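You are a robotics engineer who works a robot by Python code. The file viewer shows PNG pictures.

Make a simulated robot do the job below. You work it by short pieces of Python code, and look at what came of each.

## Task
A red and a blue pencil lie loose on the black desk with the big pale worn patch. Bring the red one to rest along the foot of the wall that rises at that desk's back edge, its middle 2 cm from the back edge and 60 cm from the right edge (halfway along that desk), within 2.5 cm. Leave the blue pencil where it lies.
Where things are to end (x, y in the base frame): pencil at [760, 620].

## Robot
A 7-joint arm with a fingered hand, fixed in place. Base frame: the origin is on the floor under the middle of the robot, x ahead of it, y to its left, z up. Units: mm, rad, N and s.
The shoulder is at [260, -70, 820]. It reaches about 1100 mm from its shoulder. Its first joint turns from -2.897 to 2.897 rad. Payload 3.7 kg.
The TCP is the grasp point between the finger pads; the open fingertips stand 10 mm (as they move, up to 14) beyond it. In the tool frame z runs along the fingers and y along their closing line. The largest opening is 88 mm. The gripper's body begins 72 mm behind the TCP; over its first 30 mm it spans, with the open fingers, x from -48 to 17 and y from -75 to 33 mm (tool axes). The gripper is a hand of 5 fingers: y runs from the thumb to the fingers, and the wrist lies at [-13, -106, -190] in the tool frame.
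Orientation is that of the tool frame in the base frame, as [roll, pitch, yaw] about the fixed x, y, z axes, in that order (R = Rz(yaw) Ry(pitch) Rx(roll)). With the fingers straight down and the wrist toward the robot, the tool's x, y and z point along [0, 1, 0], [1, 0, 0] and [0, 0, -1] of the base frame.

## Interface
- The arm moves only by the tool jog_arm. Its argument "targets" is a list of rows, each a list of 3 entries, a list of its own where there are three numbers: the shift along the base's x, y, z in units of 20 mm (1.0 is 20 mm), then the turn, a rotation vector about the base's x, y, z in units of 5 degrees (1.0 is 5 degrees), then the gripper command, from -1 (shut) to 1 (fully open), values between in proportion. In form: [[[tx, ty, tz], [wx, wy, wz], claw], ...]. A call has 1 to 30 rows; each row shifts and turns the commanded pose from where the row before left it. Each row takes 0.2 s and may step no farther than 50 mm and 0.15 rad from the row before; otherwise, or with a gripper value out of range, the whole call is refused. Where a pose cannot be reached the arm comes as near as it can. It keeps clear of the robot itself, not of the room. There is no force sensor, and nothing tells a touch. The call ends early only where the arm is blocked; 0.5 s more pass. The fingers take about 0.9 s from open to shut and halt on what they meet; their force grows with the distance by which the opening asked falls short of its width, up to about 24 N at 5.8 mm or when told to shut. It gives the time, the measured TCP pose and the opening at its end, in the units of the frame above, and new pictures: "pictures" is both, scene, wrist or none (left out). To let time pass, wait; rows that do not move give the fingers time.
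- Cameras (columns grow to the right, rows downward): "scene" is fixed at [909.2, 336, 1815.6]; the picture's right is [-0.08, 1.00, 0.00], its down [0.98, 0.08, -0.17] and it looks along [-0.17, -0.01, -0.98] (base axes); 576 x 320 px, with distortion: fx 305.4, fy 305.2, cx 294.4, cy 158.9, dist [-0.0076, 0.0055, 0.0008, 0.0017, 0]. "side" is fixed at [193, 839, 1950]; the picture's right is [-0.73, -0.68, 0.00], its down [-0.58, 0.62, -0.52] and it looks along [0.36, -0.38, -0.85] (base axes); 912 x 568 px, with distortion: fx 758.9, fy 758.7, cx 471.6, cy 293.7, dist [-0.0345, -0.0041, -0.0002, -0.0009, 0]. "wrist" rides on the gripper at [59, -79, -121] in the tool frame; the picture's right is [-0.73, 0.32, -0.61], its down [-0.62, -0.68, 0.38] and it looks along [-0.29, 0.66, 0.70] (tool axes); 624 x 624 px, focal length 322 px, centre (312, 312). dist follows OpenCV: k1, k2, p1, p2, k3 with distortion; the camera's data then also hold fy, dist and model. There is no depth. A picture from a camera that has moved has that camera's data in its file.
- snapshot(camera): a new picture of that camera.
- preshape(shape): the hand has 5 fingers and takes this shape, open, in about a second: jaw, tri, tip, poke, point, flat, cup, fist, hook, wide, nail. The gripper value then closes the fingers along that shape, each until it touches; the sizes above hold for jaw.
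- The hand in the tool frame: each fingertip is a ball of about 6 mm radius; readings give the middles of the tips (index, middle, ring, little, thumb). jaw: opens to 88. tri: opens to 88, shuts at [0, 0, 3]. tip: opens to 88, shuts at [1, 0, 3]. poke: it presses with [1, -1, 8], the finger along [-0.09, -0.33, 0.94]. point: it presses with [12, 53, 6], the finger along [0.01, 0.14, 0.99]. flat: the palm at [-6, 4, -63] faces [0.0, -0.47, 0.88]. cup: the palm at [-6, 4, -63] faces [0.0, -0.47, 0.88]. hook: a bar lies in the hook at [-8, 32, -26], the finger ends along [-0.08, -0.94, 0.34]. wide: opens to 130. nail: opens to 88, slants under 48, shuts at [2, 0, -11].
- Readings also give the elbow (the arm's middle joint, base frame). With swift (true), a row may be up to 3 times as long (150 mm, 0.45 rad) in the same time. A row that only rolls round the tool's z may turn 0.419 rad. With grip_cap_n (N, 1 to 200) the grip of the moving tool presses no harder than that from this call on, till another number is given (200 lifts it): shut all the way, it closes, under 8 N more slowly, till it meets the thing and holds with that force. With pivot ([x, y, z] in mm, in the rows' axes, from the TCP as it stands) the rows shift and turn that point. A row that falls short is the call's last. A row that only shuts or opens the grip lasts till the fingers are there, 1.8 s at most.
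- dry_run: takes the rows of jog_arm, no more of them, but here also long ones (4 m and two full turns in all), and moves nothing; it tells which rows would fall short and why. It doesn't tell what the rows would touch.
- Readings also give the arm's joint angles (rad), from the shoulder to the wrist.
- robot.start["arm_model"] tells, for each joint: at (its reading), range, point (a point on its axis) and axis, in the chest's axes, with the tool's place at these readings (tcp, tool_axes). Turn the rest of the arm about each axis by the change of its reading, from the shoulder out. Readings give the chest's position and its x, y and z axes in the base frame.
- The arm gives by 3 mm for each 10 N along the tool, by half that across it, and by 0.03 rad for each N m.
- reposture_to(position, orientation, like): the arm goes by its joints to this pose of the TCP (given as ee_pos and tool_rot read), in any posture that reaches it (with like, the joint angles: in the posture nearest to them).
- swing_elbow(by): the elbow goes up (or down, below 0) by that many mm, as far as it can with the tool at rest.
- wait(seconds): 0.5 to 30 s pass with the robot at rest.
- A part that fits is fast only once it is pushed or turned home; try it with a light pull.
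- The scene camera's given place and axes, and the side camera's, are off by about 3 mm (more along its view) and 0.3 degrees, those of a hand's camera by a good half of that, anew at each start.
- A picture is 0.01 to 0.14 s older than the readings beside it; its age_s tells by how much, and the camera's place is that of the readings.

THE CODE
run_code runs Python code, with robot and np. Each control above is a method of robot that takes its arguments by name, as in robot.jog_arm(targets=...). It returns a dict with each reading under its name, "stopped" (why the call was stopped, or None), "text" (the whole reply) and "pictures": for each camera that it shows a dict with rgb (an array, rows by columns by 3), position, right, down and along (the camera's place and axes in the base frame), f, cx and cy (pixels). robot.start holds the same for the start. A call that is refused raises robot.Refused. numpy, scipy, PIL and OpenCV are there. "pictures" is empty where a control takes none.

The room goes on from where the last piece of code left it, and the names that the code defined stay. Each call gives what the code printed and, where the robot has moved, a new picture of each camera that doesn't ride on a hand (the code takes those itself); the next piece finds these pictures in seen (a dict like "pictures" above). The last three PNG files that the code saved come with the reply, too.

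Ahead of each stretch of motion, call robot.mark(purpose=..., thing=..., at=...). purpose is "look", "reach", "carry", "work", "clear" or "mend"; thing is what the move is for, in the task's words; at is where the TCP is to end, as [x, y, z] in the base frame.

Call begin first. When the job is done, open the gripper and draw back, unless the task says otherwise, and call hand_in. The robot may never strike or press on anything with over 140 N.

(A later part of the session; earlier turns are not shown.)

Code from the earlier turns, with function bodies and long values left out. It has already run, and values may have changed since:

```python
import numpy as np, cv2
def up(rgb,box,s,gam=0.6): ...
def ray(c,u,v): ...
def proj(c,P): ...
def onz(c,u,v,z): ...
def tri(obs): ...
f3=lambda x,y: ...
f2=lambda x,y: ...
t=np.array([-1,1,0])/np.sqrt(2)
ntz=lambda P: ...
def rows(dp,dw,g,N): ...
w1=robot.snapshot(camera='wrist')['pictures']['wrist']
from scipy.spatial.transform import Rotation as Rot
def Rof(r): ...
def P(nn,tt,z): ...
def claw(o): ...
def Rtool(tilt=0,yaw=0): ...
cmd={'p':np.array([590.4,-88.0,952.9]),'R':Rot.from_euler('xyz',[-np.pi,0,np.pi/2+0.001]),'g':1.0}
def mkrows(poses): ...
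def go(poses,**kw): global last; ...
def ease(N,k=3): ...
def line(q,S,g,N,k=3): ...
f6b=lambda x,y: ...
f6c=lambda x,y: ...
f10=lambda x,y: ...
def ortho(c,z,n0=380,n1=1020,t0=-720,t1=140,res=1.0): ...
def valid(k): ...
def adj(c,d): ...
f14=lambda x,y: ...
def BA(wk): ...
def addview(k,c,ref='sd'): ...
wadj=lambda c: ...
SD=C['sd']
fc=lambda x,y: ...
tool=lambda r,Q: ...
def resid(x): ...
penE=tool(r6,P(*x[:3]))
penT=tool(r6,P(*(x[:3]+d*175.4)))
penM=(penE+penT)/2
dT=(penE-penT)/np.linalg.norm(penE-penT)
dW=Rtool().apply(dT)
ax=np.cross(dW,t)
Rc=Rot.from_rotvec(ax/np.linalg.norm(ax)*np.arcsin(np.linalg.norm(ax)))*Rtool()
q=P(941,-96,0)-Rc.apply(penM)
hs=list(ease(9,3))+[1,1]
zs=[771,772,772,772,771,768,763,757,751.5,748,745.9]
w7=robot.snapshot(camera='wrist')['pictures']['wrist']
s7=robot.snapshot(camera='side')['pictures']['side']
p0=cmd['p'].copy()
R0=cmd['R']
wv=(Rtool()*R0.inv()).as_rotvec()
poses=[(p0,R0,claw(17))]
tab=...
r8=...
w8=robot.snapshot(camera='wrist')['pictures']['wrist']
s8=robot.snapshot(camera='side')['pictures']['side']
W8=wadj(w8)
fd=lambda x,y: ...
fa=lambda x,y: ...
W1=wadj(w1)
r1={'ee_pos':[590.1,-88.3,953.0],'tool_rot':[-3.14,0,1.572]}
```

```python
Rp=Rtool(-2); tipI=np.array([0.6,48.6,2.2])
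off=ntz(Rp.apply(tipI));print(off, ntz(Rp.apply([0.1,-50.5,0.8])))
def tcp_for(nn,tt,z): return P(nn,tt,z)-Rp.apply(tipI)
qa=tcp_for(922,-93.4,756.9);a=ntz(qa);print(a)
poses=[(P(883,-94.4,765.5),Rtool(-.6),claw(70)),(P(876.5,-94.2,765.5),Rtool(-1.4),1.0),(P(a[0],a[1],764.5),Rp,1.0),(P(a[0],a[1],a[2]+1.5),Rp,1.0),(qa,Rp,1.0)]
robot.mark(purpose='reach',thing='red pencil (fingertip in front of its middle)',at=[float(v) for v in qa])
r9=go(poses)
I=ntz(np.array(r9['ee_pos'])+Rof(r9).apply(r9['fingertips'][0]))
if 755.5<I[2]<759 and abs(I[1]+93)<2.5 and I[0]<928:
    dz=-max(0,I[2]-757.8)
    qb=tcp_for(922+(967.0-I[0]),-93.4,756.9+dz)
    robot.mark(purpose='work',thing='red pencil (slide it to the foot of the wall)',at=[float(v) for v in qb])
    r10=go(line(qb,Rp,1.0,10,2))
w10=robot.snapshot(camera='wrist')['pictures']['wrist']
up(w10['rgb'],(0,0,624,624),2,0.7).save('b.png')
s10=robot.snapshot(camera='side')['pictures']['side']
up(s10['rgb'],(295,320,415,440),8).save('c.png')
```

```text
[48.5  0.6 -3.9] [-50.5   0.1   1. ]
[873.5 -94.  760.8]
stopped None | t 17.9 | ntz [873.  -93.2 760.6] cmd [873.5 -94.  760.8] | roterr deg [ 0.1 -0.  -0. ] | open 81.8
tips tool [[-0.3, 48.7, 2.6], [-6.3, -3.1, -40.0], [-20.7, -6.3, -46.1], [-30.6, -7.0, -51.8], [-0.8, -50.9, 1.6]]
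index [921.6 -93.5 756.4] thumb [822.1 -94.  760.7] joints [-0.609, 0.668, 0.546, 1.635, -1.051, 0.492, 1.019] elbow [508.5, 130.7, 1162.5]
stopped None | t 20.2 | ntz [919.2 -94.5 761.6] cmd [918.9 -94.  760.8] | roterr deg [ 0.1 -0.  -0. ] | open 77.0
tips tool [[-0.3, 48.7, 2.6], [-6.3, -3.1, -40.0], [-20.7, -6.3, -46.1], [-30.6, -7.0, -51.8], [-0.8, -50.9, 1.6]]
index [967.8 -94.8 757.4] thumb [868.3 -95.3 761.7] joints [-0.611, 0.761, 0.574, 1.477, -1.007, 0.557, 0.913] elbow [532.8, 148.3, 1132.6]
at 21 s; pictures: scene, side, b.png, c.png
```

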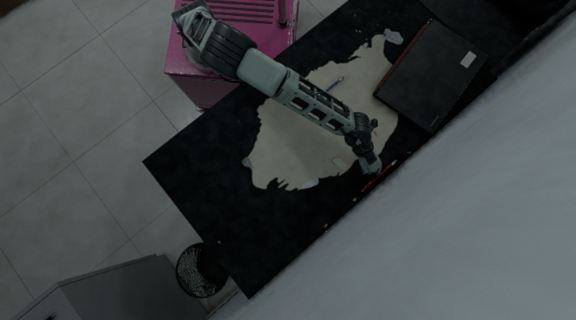

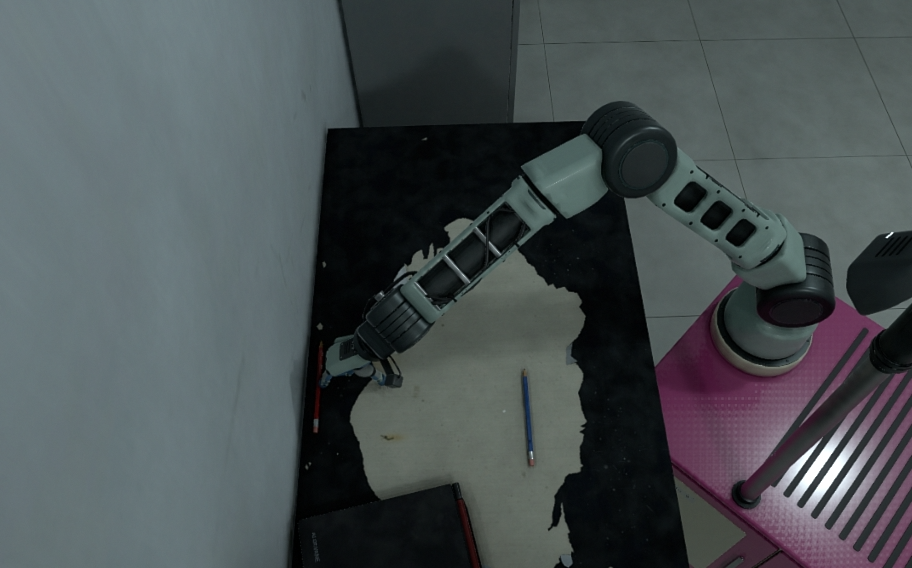

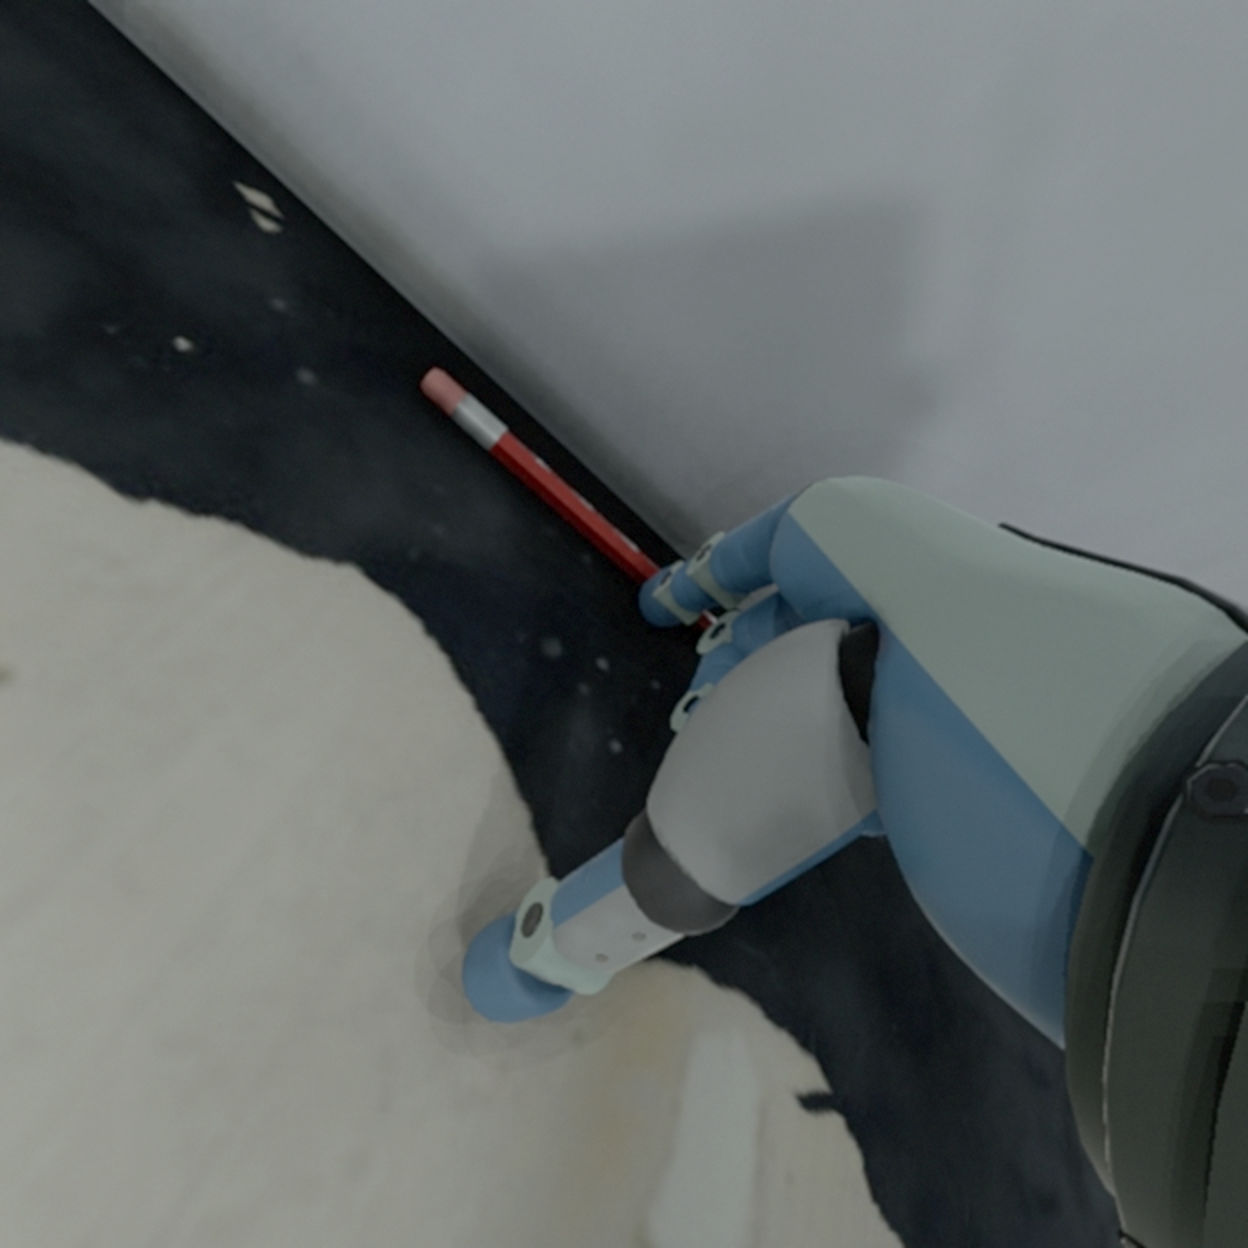

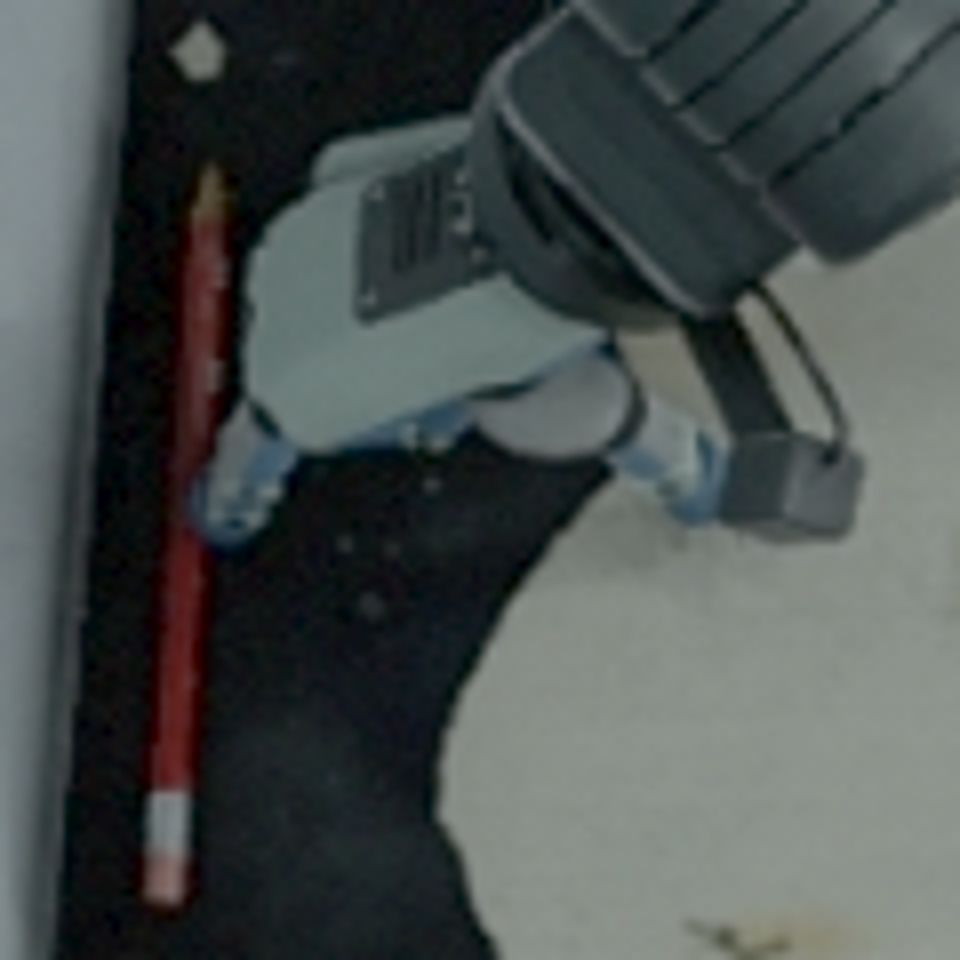

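```python
E=onz(SD,*fd(164,906),754.5);T=onz(SD,*fd(212,152),754.5);M=(E+T)/2
print(ntz(E),ntz(T),'middle',M,ntz(M))
if np.linalg.norm(M[:2]-[760,620])<10:
    a=ntz(cmd['p'])
    tab=[(-4,0),(-12,2),(-24,10),(-41,28),(-61,54),(-81,82),(-98,106),(-109,122),(-114,129)]
    poses=[(P(a[0]+dn,a[1],a[2]+dz),Rp,1.0) for dn,dz in tab]
    robot.mark(purpose='clear',thing='red pencil',at=[float(v) for v in poses[-1][0]])
    r11=go(poses)
s11=robot.snapshot(camera='side')['pictures']['side']
up(s11['rgb'],(295,320,415,440),8).save('c.png')
w11=robot.snapshot(camera='wrist')['pictures']['wrist']
up(w11['rgb'],(0,0,624,624),2,0.7).save('b.png')
c11=robot.snapshot(camera='scene')['pictures']['scene']
up(c11['rgb'],(280,50,440,220),6).save('a.png')
```

```text
[974.2  -6.5 754.5] [ 975.6 -183.9  754.5] middle [756.6 622.  754.5] [974.9 -95.2 754.5]
stopped None | t 23.1 | ntz [803.2 -94.7 890.1] cmd [804.9 -94.  889.8] | roterr deg [ 0.1 -0.  -0. ] | open 77.0
tips tool [[-0.3, 48.7, 2.6], [-6.3, -3.1, -40.0], [-20.7, -6.3, -46.1], [-30.6, -7.0, -51.8], [-0.8, -50.9, 1.6]]
index [851.8 -95.  885.9] thumb [752.3 -95.5 890.2] joints [-0.45, 0.433, 0.737, 1.717, -0.815, 0.621, 0.834] elbow [448.5, 53.3, 1229.7]
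at 24 s; pictures: scene, side, c.png, b.png, a.png
```

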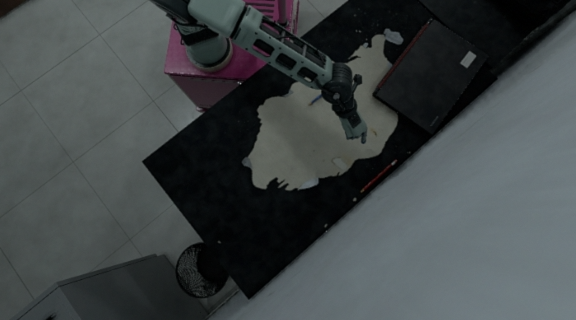

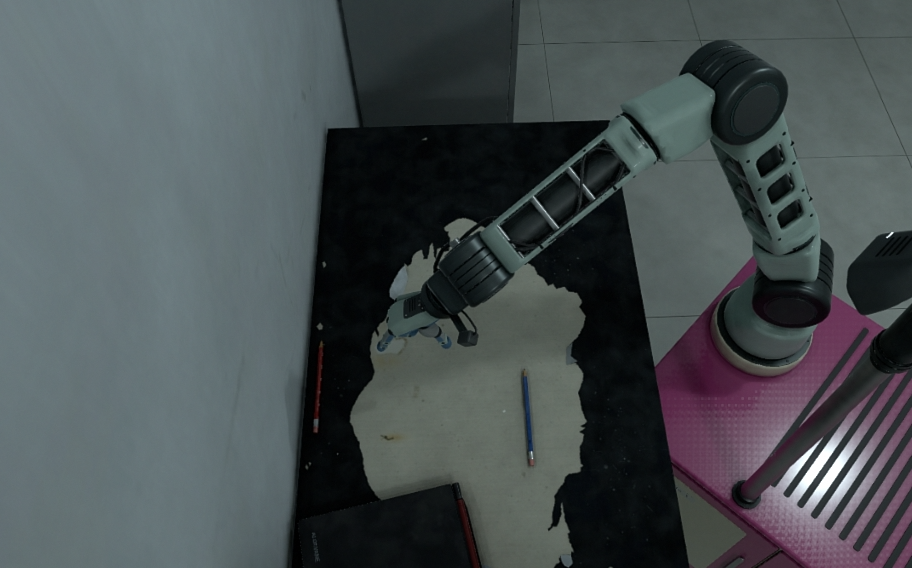

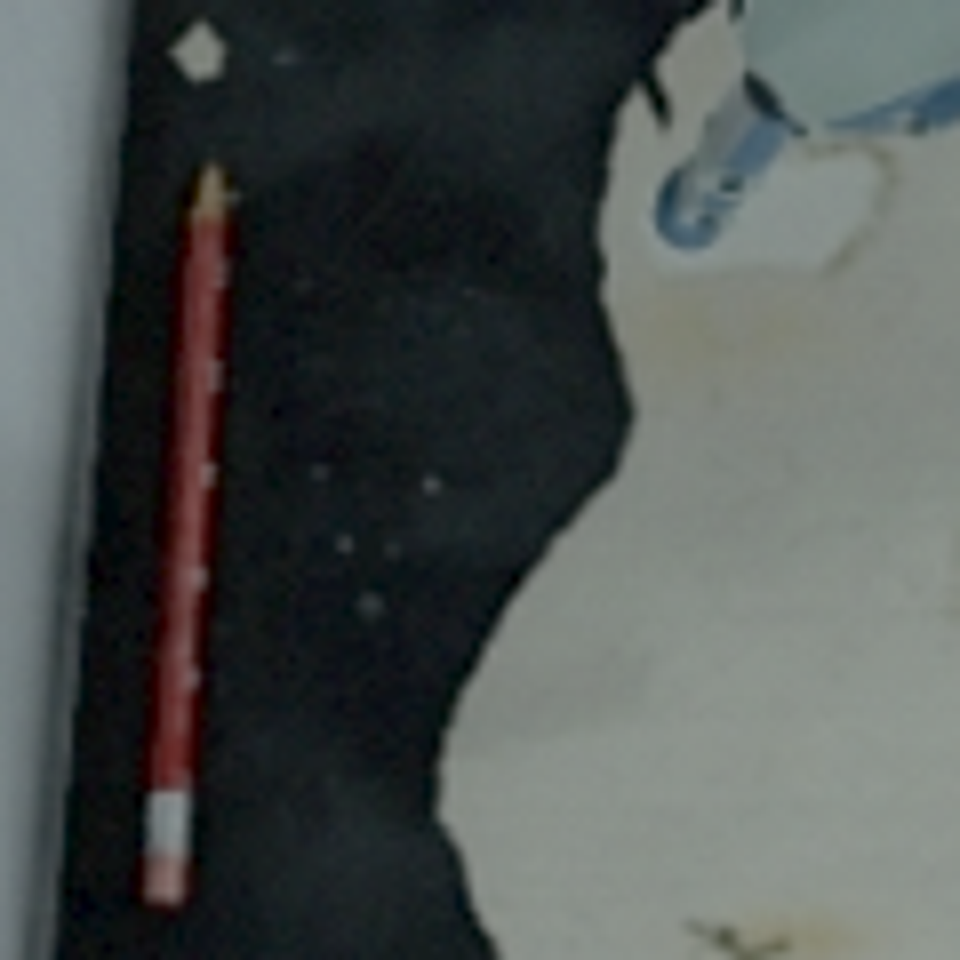

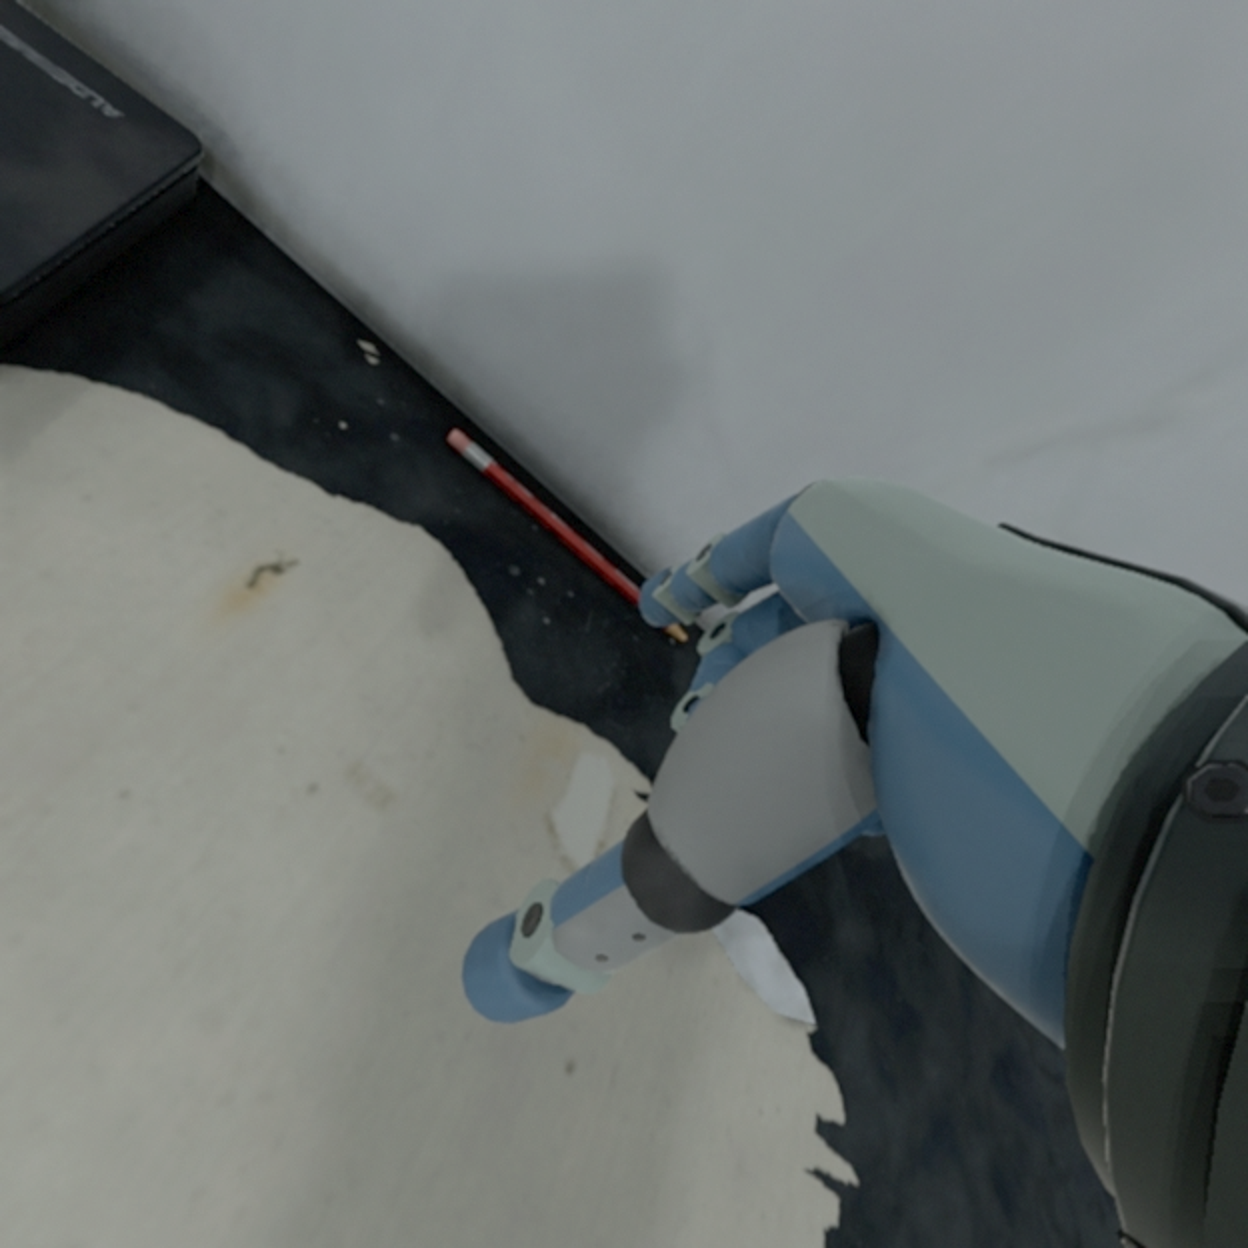

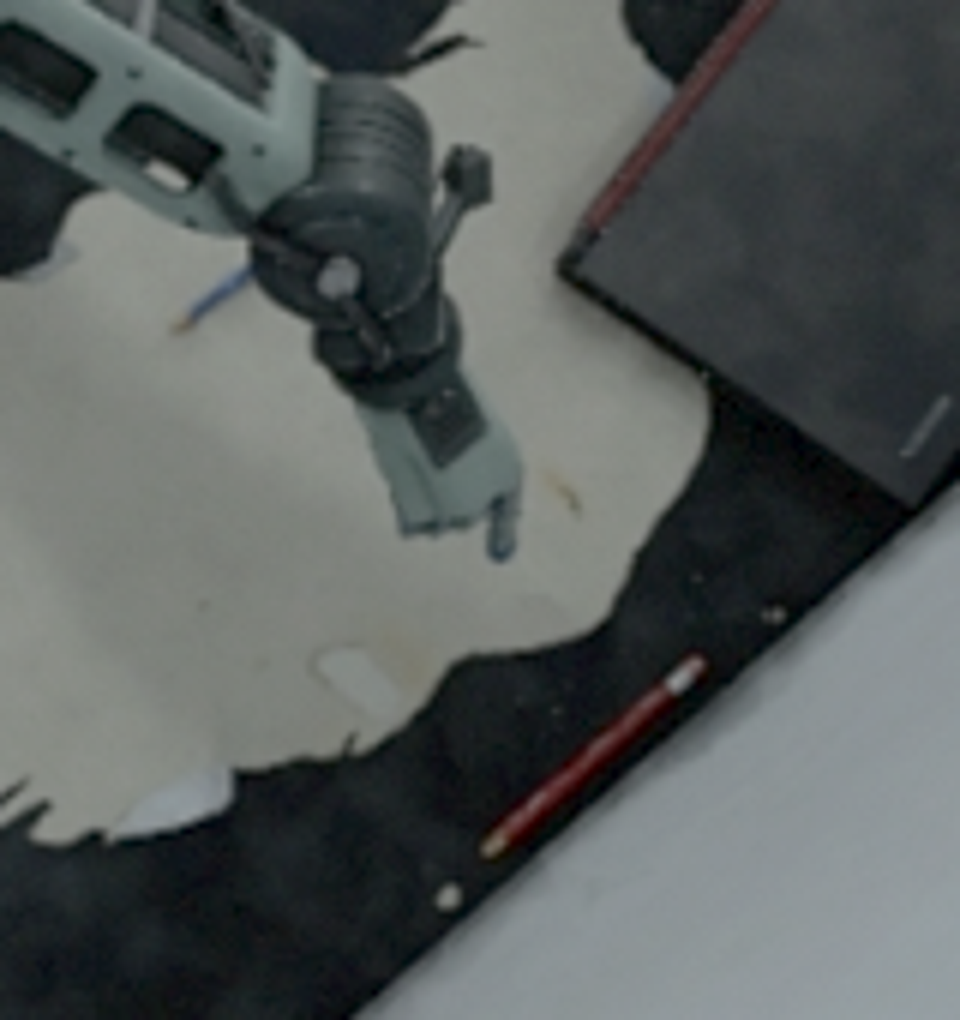

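Request:
hand_in()

```text
Handed in.
```

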